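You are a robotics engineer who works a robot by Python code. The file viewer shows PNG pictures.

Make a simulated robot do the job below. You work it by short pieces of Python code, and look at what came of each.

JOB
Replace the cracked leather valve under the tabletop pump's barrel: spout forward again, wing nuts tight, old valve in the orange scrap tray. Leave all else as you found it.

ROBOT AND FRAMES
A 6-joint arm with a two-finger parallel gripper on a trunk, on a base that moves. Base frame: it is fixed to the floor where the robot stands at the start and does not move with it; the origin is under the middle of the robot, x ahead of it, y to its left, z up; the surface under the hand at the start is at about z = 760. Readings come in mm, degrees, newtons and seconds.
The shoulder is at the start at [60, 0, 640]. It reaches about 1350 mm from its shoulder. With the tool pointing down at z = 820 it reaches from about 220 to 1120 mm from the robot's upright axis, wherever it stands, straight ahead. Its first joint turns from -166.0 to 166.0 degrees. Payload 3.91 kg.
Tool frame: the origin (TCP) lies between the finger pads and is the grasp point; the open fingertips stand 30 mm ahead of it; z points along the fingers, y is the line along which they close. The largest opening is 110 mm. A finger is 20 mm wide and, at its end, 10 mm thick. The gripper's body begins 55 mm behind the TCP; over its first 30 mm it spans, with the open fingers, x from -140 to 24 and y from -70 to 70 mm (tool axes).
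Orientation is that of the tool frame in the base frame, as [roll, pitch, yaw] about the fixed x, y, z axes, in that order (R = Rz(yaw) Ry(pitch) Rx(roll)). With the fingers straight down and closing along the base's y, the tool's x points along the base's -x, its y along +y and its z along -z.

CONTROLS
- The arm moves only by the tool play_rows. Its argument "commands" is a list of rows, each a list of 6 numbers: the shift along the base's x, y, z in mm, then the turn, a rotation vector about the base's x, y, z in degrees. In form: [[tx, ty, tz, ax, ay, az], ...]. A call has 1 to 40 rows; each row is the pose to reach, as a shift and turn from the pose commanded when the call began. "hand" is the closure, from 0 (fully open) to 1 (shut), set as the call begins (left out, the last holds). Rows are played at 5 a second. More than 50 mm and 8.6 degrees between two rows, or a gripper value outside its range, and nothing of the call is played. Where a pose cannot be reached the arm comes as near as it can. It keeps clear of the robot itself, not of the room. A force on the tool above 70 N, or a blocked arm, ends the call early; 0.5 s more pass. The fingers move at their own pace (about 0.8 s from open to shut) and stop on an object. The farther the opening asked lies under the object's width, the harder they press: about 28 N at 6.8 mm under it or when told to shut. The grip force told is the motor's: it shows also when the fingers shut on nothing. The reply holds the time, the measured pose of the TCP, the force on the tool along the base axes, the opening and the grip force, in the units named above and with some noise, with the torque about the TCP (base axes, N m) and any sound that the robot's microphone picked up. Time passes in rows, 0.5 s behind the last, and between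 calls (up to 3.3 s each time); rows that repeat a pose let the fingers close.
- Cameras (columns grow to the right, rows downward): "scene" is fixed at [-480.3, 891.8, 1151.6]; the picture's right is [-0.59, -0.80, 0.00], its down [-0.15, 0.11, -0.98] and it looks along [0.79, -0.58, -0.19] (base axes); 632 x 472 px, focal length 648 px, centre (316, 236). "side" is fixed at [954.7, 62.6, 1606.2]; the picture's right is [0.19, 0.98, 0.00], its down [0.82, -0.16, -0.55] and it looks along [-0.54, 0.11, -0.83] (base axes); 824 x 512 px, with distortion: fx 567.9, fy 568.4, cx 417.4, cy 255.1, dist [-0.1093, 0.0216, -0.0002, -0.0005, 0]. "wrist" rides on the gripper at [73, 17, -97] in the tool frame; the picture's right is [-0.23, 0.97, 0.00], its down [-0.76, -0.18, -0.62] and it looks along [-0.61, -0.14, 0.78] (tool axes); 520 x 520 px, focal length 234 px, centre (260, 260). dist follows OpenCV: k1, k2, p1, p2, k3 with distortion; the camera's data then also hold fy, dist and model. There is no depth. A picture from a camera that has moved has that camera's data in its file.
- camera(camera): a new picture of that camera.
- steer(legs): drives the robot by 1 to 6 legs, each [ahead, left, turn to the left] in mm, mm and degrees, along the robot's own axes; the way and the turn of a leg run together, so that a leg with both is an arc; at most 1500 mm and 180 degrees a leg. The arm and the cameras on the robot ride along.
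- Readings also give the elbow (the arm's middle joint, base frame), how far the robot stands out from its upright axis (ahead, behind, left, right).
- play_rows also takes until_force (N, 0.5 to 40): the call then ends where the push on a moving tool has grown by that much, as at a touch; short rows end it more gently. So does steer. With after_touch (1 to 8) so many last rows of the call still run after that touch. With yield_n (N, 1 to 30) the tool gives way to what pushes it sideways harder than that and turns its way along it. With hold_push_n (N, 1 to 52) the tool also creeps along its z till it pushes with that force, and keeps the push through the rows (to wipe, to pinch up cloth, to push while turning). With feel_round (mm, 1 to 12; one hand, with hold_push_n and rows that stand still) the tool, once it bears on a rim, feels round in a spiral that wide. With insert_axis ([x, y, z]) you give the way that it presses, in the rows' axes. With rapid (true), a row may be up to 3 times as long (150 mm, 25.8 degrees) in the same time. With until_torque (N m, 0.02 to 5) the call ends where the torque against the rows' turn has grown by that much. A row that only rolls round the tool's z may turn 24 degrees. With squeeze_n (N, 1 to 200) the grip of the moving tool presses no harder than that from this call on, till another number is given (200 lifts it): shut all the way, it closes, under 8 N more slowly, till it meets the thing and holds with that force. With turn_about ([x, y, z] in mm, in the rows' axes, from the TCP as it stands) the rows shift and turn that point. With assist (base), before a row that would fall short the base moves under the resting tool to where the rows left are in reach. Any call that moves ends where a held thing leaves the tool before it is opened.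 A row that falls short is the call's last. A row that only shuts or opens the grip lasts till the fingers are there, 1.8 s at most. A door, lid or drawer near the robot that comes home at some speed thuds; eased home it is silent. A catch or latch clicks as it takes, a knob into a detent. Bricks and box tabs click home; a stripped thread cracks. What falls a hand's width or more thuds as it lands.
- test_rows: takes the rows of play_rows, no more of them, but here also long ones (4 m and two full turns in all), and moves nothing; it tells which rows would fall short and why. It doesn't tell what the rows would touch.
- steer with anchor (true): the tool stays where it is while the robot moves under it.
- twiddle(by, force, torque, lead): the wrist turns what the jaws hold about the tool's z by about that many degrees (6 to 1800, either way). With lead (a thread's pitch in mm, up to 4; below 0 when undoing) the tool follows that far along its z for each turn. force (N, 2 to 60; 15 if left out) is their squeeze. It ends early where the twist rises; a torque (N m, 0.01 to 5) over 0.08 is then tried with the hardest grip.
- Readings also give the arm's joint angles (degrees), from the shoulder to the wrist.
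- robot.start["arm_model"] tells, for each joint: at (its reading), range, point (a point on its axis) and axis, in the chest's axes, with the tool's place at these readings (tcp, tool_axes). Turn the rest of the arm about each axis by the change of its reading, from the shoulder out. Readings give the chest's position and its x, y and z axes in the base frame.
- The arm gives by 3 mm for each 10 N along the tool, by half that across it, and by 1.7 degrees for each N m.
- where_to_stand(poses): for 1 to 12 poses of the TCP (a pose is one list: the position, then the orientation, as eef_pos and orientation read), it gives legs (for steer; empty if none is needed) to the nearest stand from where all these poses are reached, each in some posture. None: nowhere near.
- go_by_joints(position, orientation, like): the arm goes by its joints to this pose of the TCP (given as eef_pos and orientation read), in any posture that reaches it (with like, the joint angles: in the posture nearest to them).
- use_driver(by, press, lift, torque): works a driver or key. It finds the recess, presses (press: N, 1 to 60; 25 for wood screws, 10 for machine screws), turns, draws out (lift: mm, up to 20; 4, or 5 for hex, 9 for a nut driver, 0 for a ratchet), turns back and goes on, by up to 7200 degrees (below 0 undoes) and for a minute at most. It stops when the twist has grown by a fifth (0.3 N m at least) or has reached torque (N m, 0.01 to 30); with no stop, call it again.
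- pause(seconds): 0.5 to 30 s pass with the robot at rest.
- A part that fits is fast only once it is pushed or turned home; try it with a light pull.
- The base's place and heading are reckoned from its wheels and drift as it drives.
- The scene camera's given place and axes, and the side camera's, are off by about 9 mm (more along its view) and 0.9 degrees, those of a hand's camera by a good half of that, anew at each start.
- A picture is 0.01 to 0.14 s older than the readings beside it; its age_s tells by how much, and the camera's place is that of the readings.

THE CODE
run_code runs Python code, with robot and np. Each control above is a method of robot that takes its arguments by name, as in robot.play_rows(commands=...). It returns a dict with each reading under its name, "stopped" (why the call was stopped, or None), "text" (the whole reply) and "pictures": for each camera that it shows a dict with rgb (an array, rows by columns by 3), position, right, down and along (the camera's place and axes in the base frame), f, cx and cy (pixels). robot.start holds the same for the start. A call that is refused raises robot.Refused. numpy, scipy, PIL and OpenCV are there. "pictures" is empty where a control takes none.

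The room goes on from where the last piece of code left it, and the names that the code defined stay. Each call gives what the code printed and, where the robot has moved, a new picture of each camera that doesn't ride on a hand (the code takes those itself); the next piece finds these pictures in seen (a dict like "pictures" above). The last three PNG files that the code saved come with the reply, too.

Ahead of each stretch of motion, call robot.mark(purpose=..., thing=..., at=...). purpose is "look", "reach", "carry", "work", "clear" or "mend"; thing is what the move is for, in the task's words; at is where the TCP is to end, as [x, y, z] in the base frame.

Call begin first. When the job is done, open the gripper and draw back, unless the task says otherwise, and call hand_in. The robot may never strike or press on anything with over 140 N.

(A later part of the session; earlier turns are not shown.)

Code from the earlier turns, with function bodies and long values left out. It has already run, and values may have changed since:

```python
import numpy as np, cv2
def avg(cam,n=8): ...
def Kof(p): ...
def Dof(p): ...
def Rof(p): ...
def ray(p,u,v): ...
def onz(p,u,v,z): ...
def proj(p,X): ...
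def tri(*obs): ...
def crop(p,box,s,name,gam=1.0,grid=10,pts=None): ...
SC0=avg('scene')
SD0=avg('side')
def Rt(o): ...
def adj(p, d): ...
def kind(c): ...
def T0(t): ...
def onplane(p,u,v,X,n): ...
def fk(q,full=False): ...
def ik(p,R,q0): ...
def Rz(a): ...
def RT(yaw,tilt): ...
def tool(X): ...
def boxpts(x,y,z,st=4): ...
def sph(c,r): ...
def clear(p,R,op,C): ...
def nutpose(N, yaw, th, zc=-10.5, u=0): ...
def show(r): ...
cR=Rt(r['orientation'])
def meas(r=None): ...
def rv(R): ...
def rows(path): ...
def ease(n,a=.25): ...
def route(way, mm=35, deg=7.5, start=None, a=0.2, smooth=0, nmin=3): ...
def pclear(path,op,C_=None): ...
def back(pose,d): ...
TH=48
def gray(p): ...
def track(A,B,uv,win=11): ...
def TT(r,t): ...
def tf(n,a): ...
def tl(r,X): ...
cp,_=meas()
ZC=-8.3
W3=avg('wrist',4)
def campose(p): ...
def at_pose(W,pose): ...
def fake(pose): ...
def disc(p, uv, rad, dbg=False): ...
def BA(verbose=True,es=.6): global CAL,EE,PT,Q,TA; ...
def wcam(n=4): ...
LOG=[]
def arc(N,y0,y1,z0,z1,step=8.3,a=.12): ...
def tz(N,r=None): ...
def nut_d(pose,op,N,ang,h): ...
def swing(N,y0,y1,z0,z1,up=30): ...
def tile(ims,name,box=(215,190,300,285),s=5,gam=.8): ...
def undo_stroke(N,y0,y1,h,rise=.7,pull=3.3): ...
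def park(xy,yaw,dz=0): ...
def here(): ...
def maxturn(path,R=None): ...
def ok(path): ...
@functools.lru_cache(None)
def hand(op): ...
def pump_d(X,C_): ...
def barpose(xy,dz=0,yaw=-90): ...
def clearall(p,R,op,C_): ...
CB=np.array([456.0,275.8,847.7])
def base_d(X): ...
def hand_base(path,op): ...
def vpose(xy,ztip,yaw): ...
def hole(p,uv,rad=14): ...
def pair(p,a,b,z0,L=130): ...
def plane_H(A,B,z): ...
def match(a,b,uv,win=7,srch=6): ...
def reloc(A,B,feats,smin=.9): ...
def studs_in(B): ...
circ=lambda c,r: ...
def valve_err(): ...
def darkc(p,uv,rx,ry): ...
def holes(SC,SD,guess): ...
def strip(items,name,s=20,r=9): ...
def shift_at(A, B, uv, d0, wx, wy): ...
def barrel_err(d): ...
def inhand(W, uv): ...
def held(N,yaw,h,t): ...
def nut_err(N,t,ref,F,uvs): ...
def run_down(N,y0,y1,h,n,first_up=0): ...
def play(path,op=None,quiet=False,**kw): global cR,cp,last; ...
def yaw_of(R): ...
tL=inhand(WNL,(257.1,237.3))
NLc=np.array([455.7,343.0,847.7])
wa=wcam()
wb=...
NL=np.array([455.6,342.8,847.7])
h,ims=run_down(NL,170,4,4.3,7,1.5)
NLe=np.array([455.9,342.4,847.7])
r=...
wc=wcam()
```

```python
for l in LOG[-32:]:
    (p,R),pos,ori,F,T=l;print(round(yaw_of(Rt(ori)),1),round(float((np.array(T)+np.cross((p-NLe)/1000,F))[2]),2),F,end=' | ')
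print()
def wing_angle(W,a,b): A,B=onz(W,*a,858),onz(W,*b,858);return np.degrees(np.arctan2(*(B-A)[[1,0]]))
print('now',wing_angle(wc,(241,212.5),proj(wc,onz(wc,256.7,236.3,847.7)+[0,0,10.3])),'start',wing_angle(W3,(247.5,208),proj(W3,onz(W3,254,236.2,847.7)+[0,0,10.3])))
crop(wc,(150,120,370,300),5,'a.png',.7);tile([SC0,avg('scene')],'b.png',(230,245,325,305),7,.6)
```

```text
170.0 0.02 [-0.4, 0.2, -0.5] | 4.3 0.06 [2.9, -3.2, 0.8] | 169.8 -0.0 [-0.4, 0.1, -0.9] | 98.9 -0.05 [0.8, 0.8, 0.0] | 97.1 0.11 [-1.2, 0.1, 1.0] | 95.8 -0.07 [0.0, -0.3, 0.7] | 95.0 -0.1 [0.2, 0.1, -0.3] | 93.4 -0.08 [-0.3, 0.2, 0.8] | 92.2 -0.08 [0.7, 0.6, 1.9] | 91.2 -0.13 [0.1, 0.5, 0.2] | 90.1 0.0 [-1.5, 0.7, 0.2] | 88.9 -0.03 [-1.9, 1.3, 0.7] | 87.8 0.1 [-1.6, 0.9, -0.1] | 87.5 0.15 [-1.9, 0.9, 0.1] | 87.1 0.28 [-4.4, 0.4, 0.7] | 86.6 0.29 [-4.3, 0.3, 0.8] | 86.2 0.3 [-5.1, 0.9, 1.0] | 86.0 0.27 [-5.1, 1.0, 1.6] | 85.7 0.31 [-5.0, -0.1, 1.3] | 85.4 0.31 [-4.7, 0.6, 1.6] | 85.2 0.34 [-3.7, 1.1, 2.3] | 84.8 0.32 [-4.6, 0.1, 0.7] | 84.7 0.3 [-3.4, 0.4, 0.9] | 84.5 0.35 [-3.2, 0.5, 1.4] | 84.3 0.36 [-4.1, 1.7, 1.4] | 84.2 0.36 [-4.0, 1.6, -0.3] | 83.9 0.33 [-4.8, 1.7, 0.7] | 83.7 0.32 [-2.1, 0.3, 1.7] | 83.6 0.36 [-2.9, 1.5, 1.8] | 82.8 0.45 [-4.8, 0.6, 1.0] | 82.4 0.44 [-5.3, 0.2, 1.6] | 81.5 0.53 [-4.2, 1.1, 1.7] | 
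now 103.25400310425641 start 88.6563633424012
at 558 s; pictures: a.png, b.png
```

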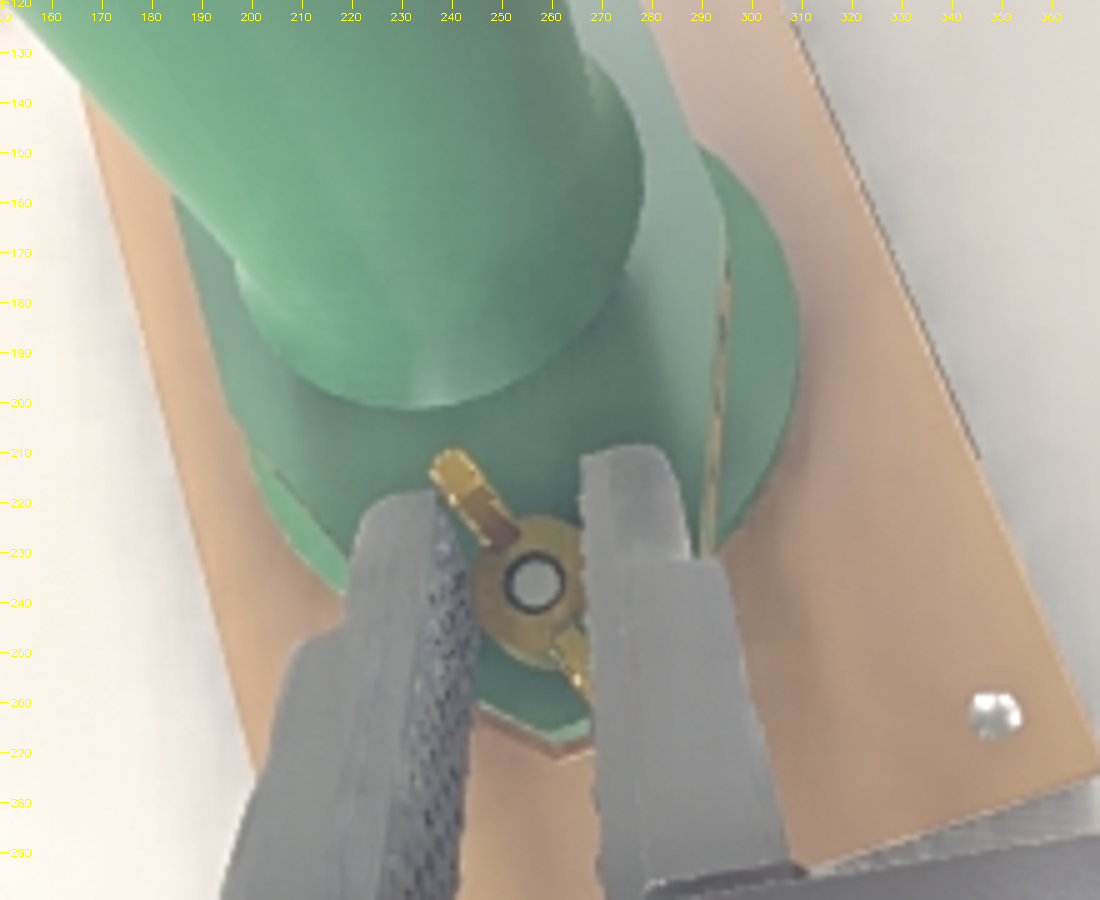

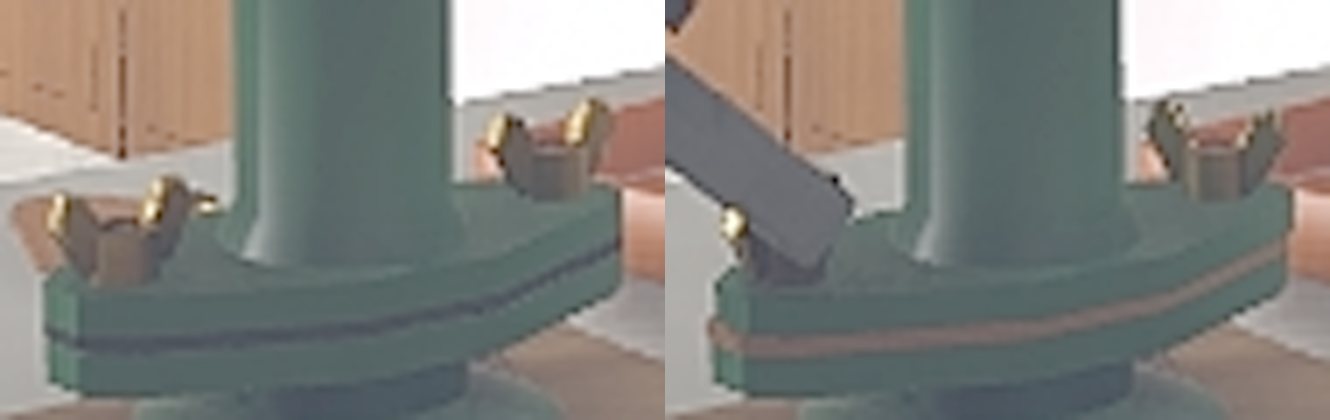

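```python
y=yaw_of(cR)
p1=[here()]+route([(cp-55*RT(y,32)[:,2],cR.copy()),((440,490,1000),RT(y,30))],mm=28,smooth=1.5)
print(pclear(p1,110,CB))
if pclear(p1,110,CB)[0]>10 and ok(p1):
    robot.mark(purpose='clear',thing='left wing nut',at=p1[-1][0].tolist())
    r=play(p1,op=110);print(r['text'])
SCE=avg('scene',12);SDE=avg('side',12);WE=wcam()
tile([SC0,SCE],'a.png',(225,140,335,325),5,.6);tile([SD0,SDE],'b.png',(430,135,550,290),5,.7);tile([SD0,SDE],'c.png',(220,200,570,470),2,1)
```

```text
(38.8, 'cop', 'table', 0)
t 561.5 pos [437.7, 491.7, 1003.9] ori [180.0, -30.1, -98.9] F [-0.2, 0.1, -0.4] T [-0.02, -0.01, 0.02] w 109.7 gf 0.1 stop None
   err [-1.1   0.65  1.35] [-0.1   0.02 -0.37] {}
time: 561.5
eef_pos: [437.7, 491.7, 1003.9]
orientation: [180.0, -30.1, -98.9]
contact_force: [-0.2, 0.1, -0.4]
wrist_torque: [-0.02, -0.01, 0.02]
grip_width: 109.7
gripper_force: 0.1
joint angles: [-34.8, -4.3, 0.0, 104.6, -21.8, 100.7, -46.4]
elbow: [2.7, 280.9, 1234.0]
joints allow a turn about the tool's z of: [210.0, -120.0]
robot x, y, heading: [-58.3, 278.9, 0.1]
stands out: [592.0, 305.0, 386.0, 305.0]
chest position: [1.8, 280.0, 639.9]
chest axes: [[1.0, 0.0002, -0.0024], [-0.0002, 1.0, -0.0009], [0.0024, 0.0009, 1.0]]
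at 562 s; pictures: scene, side, a.png, b.png, c.png
```

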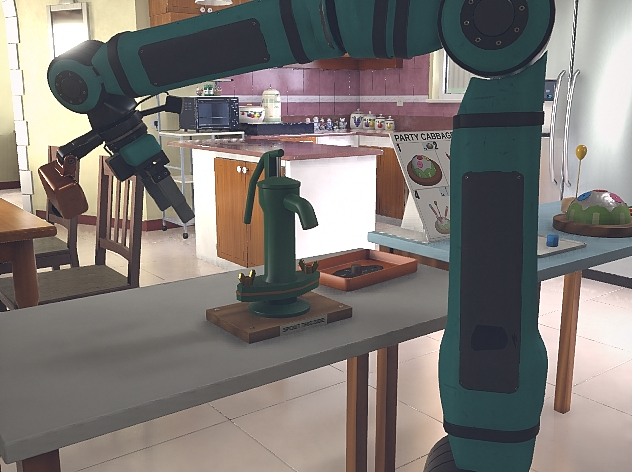

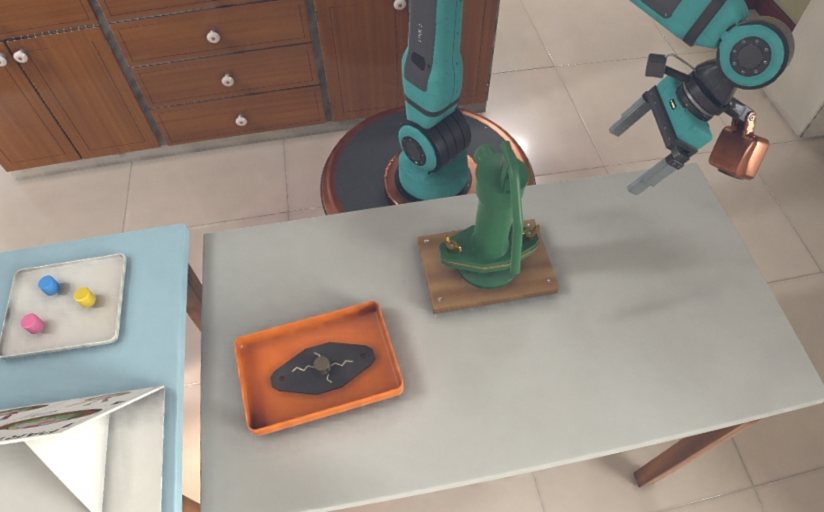

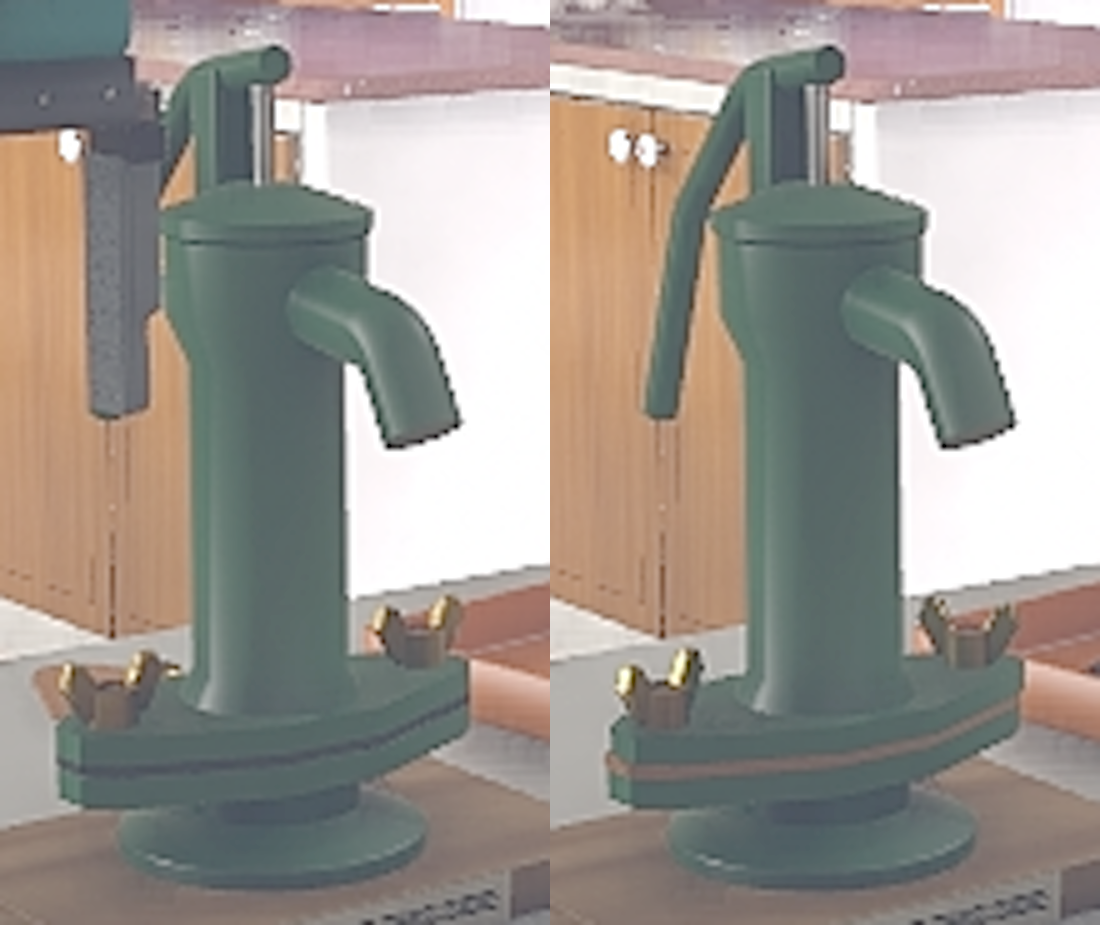

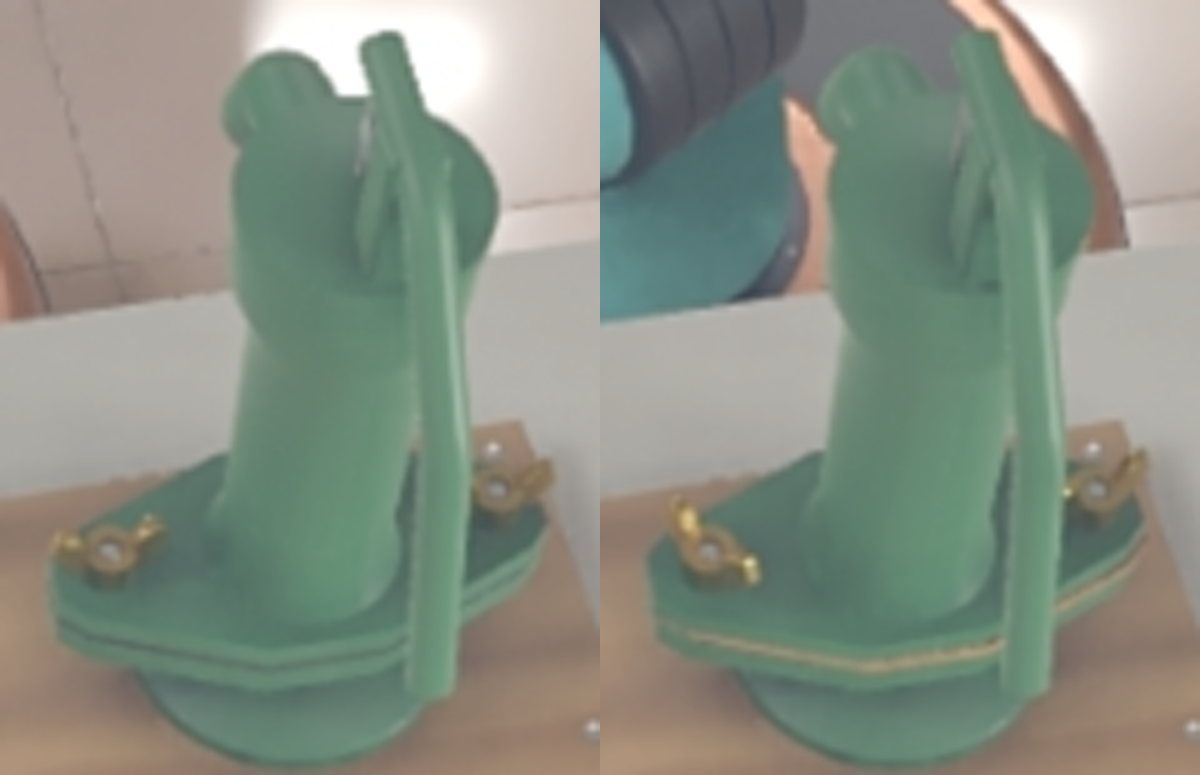

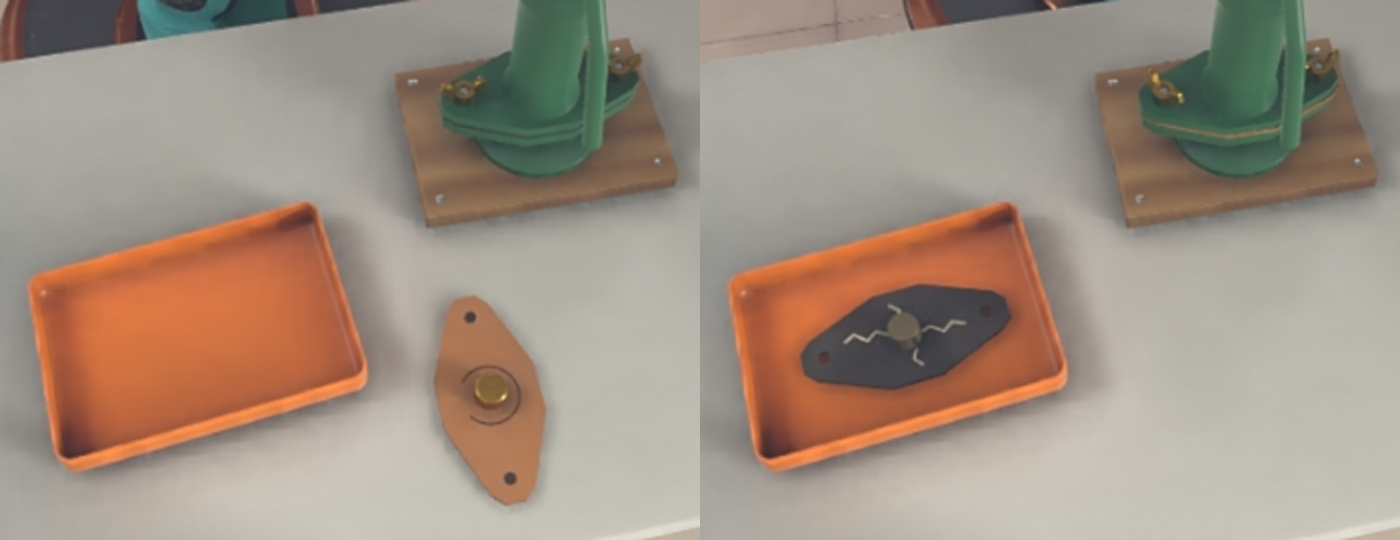

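Request:
hand_in()

```text
Handed in.
```

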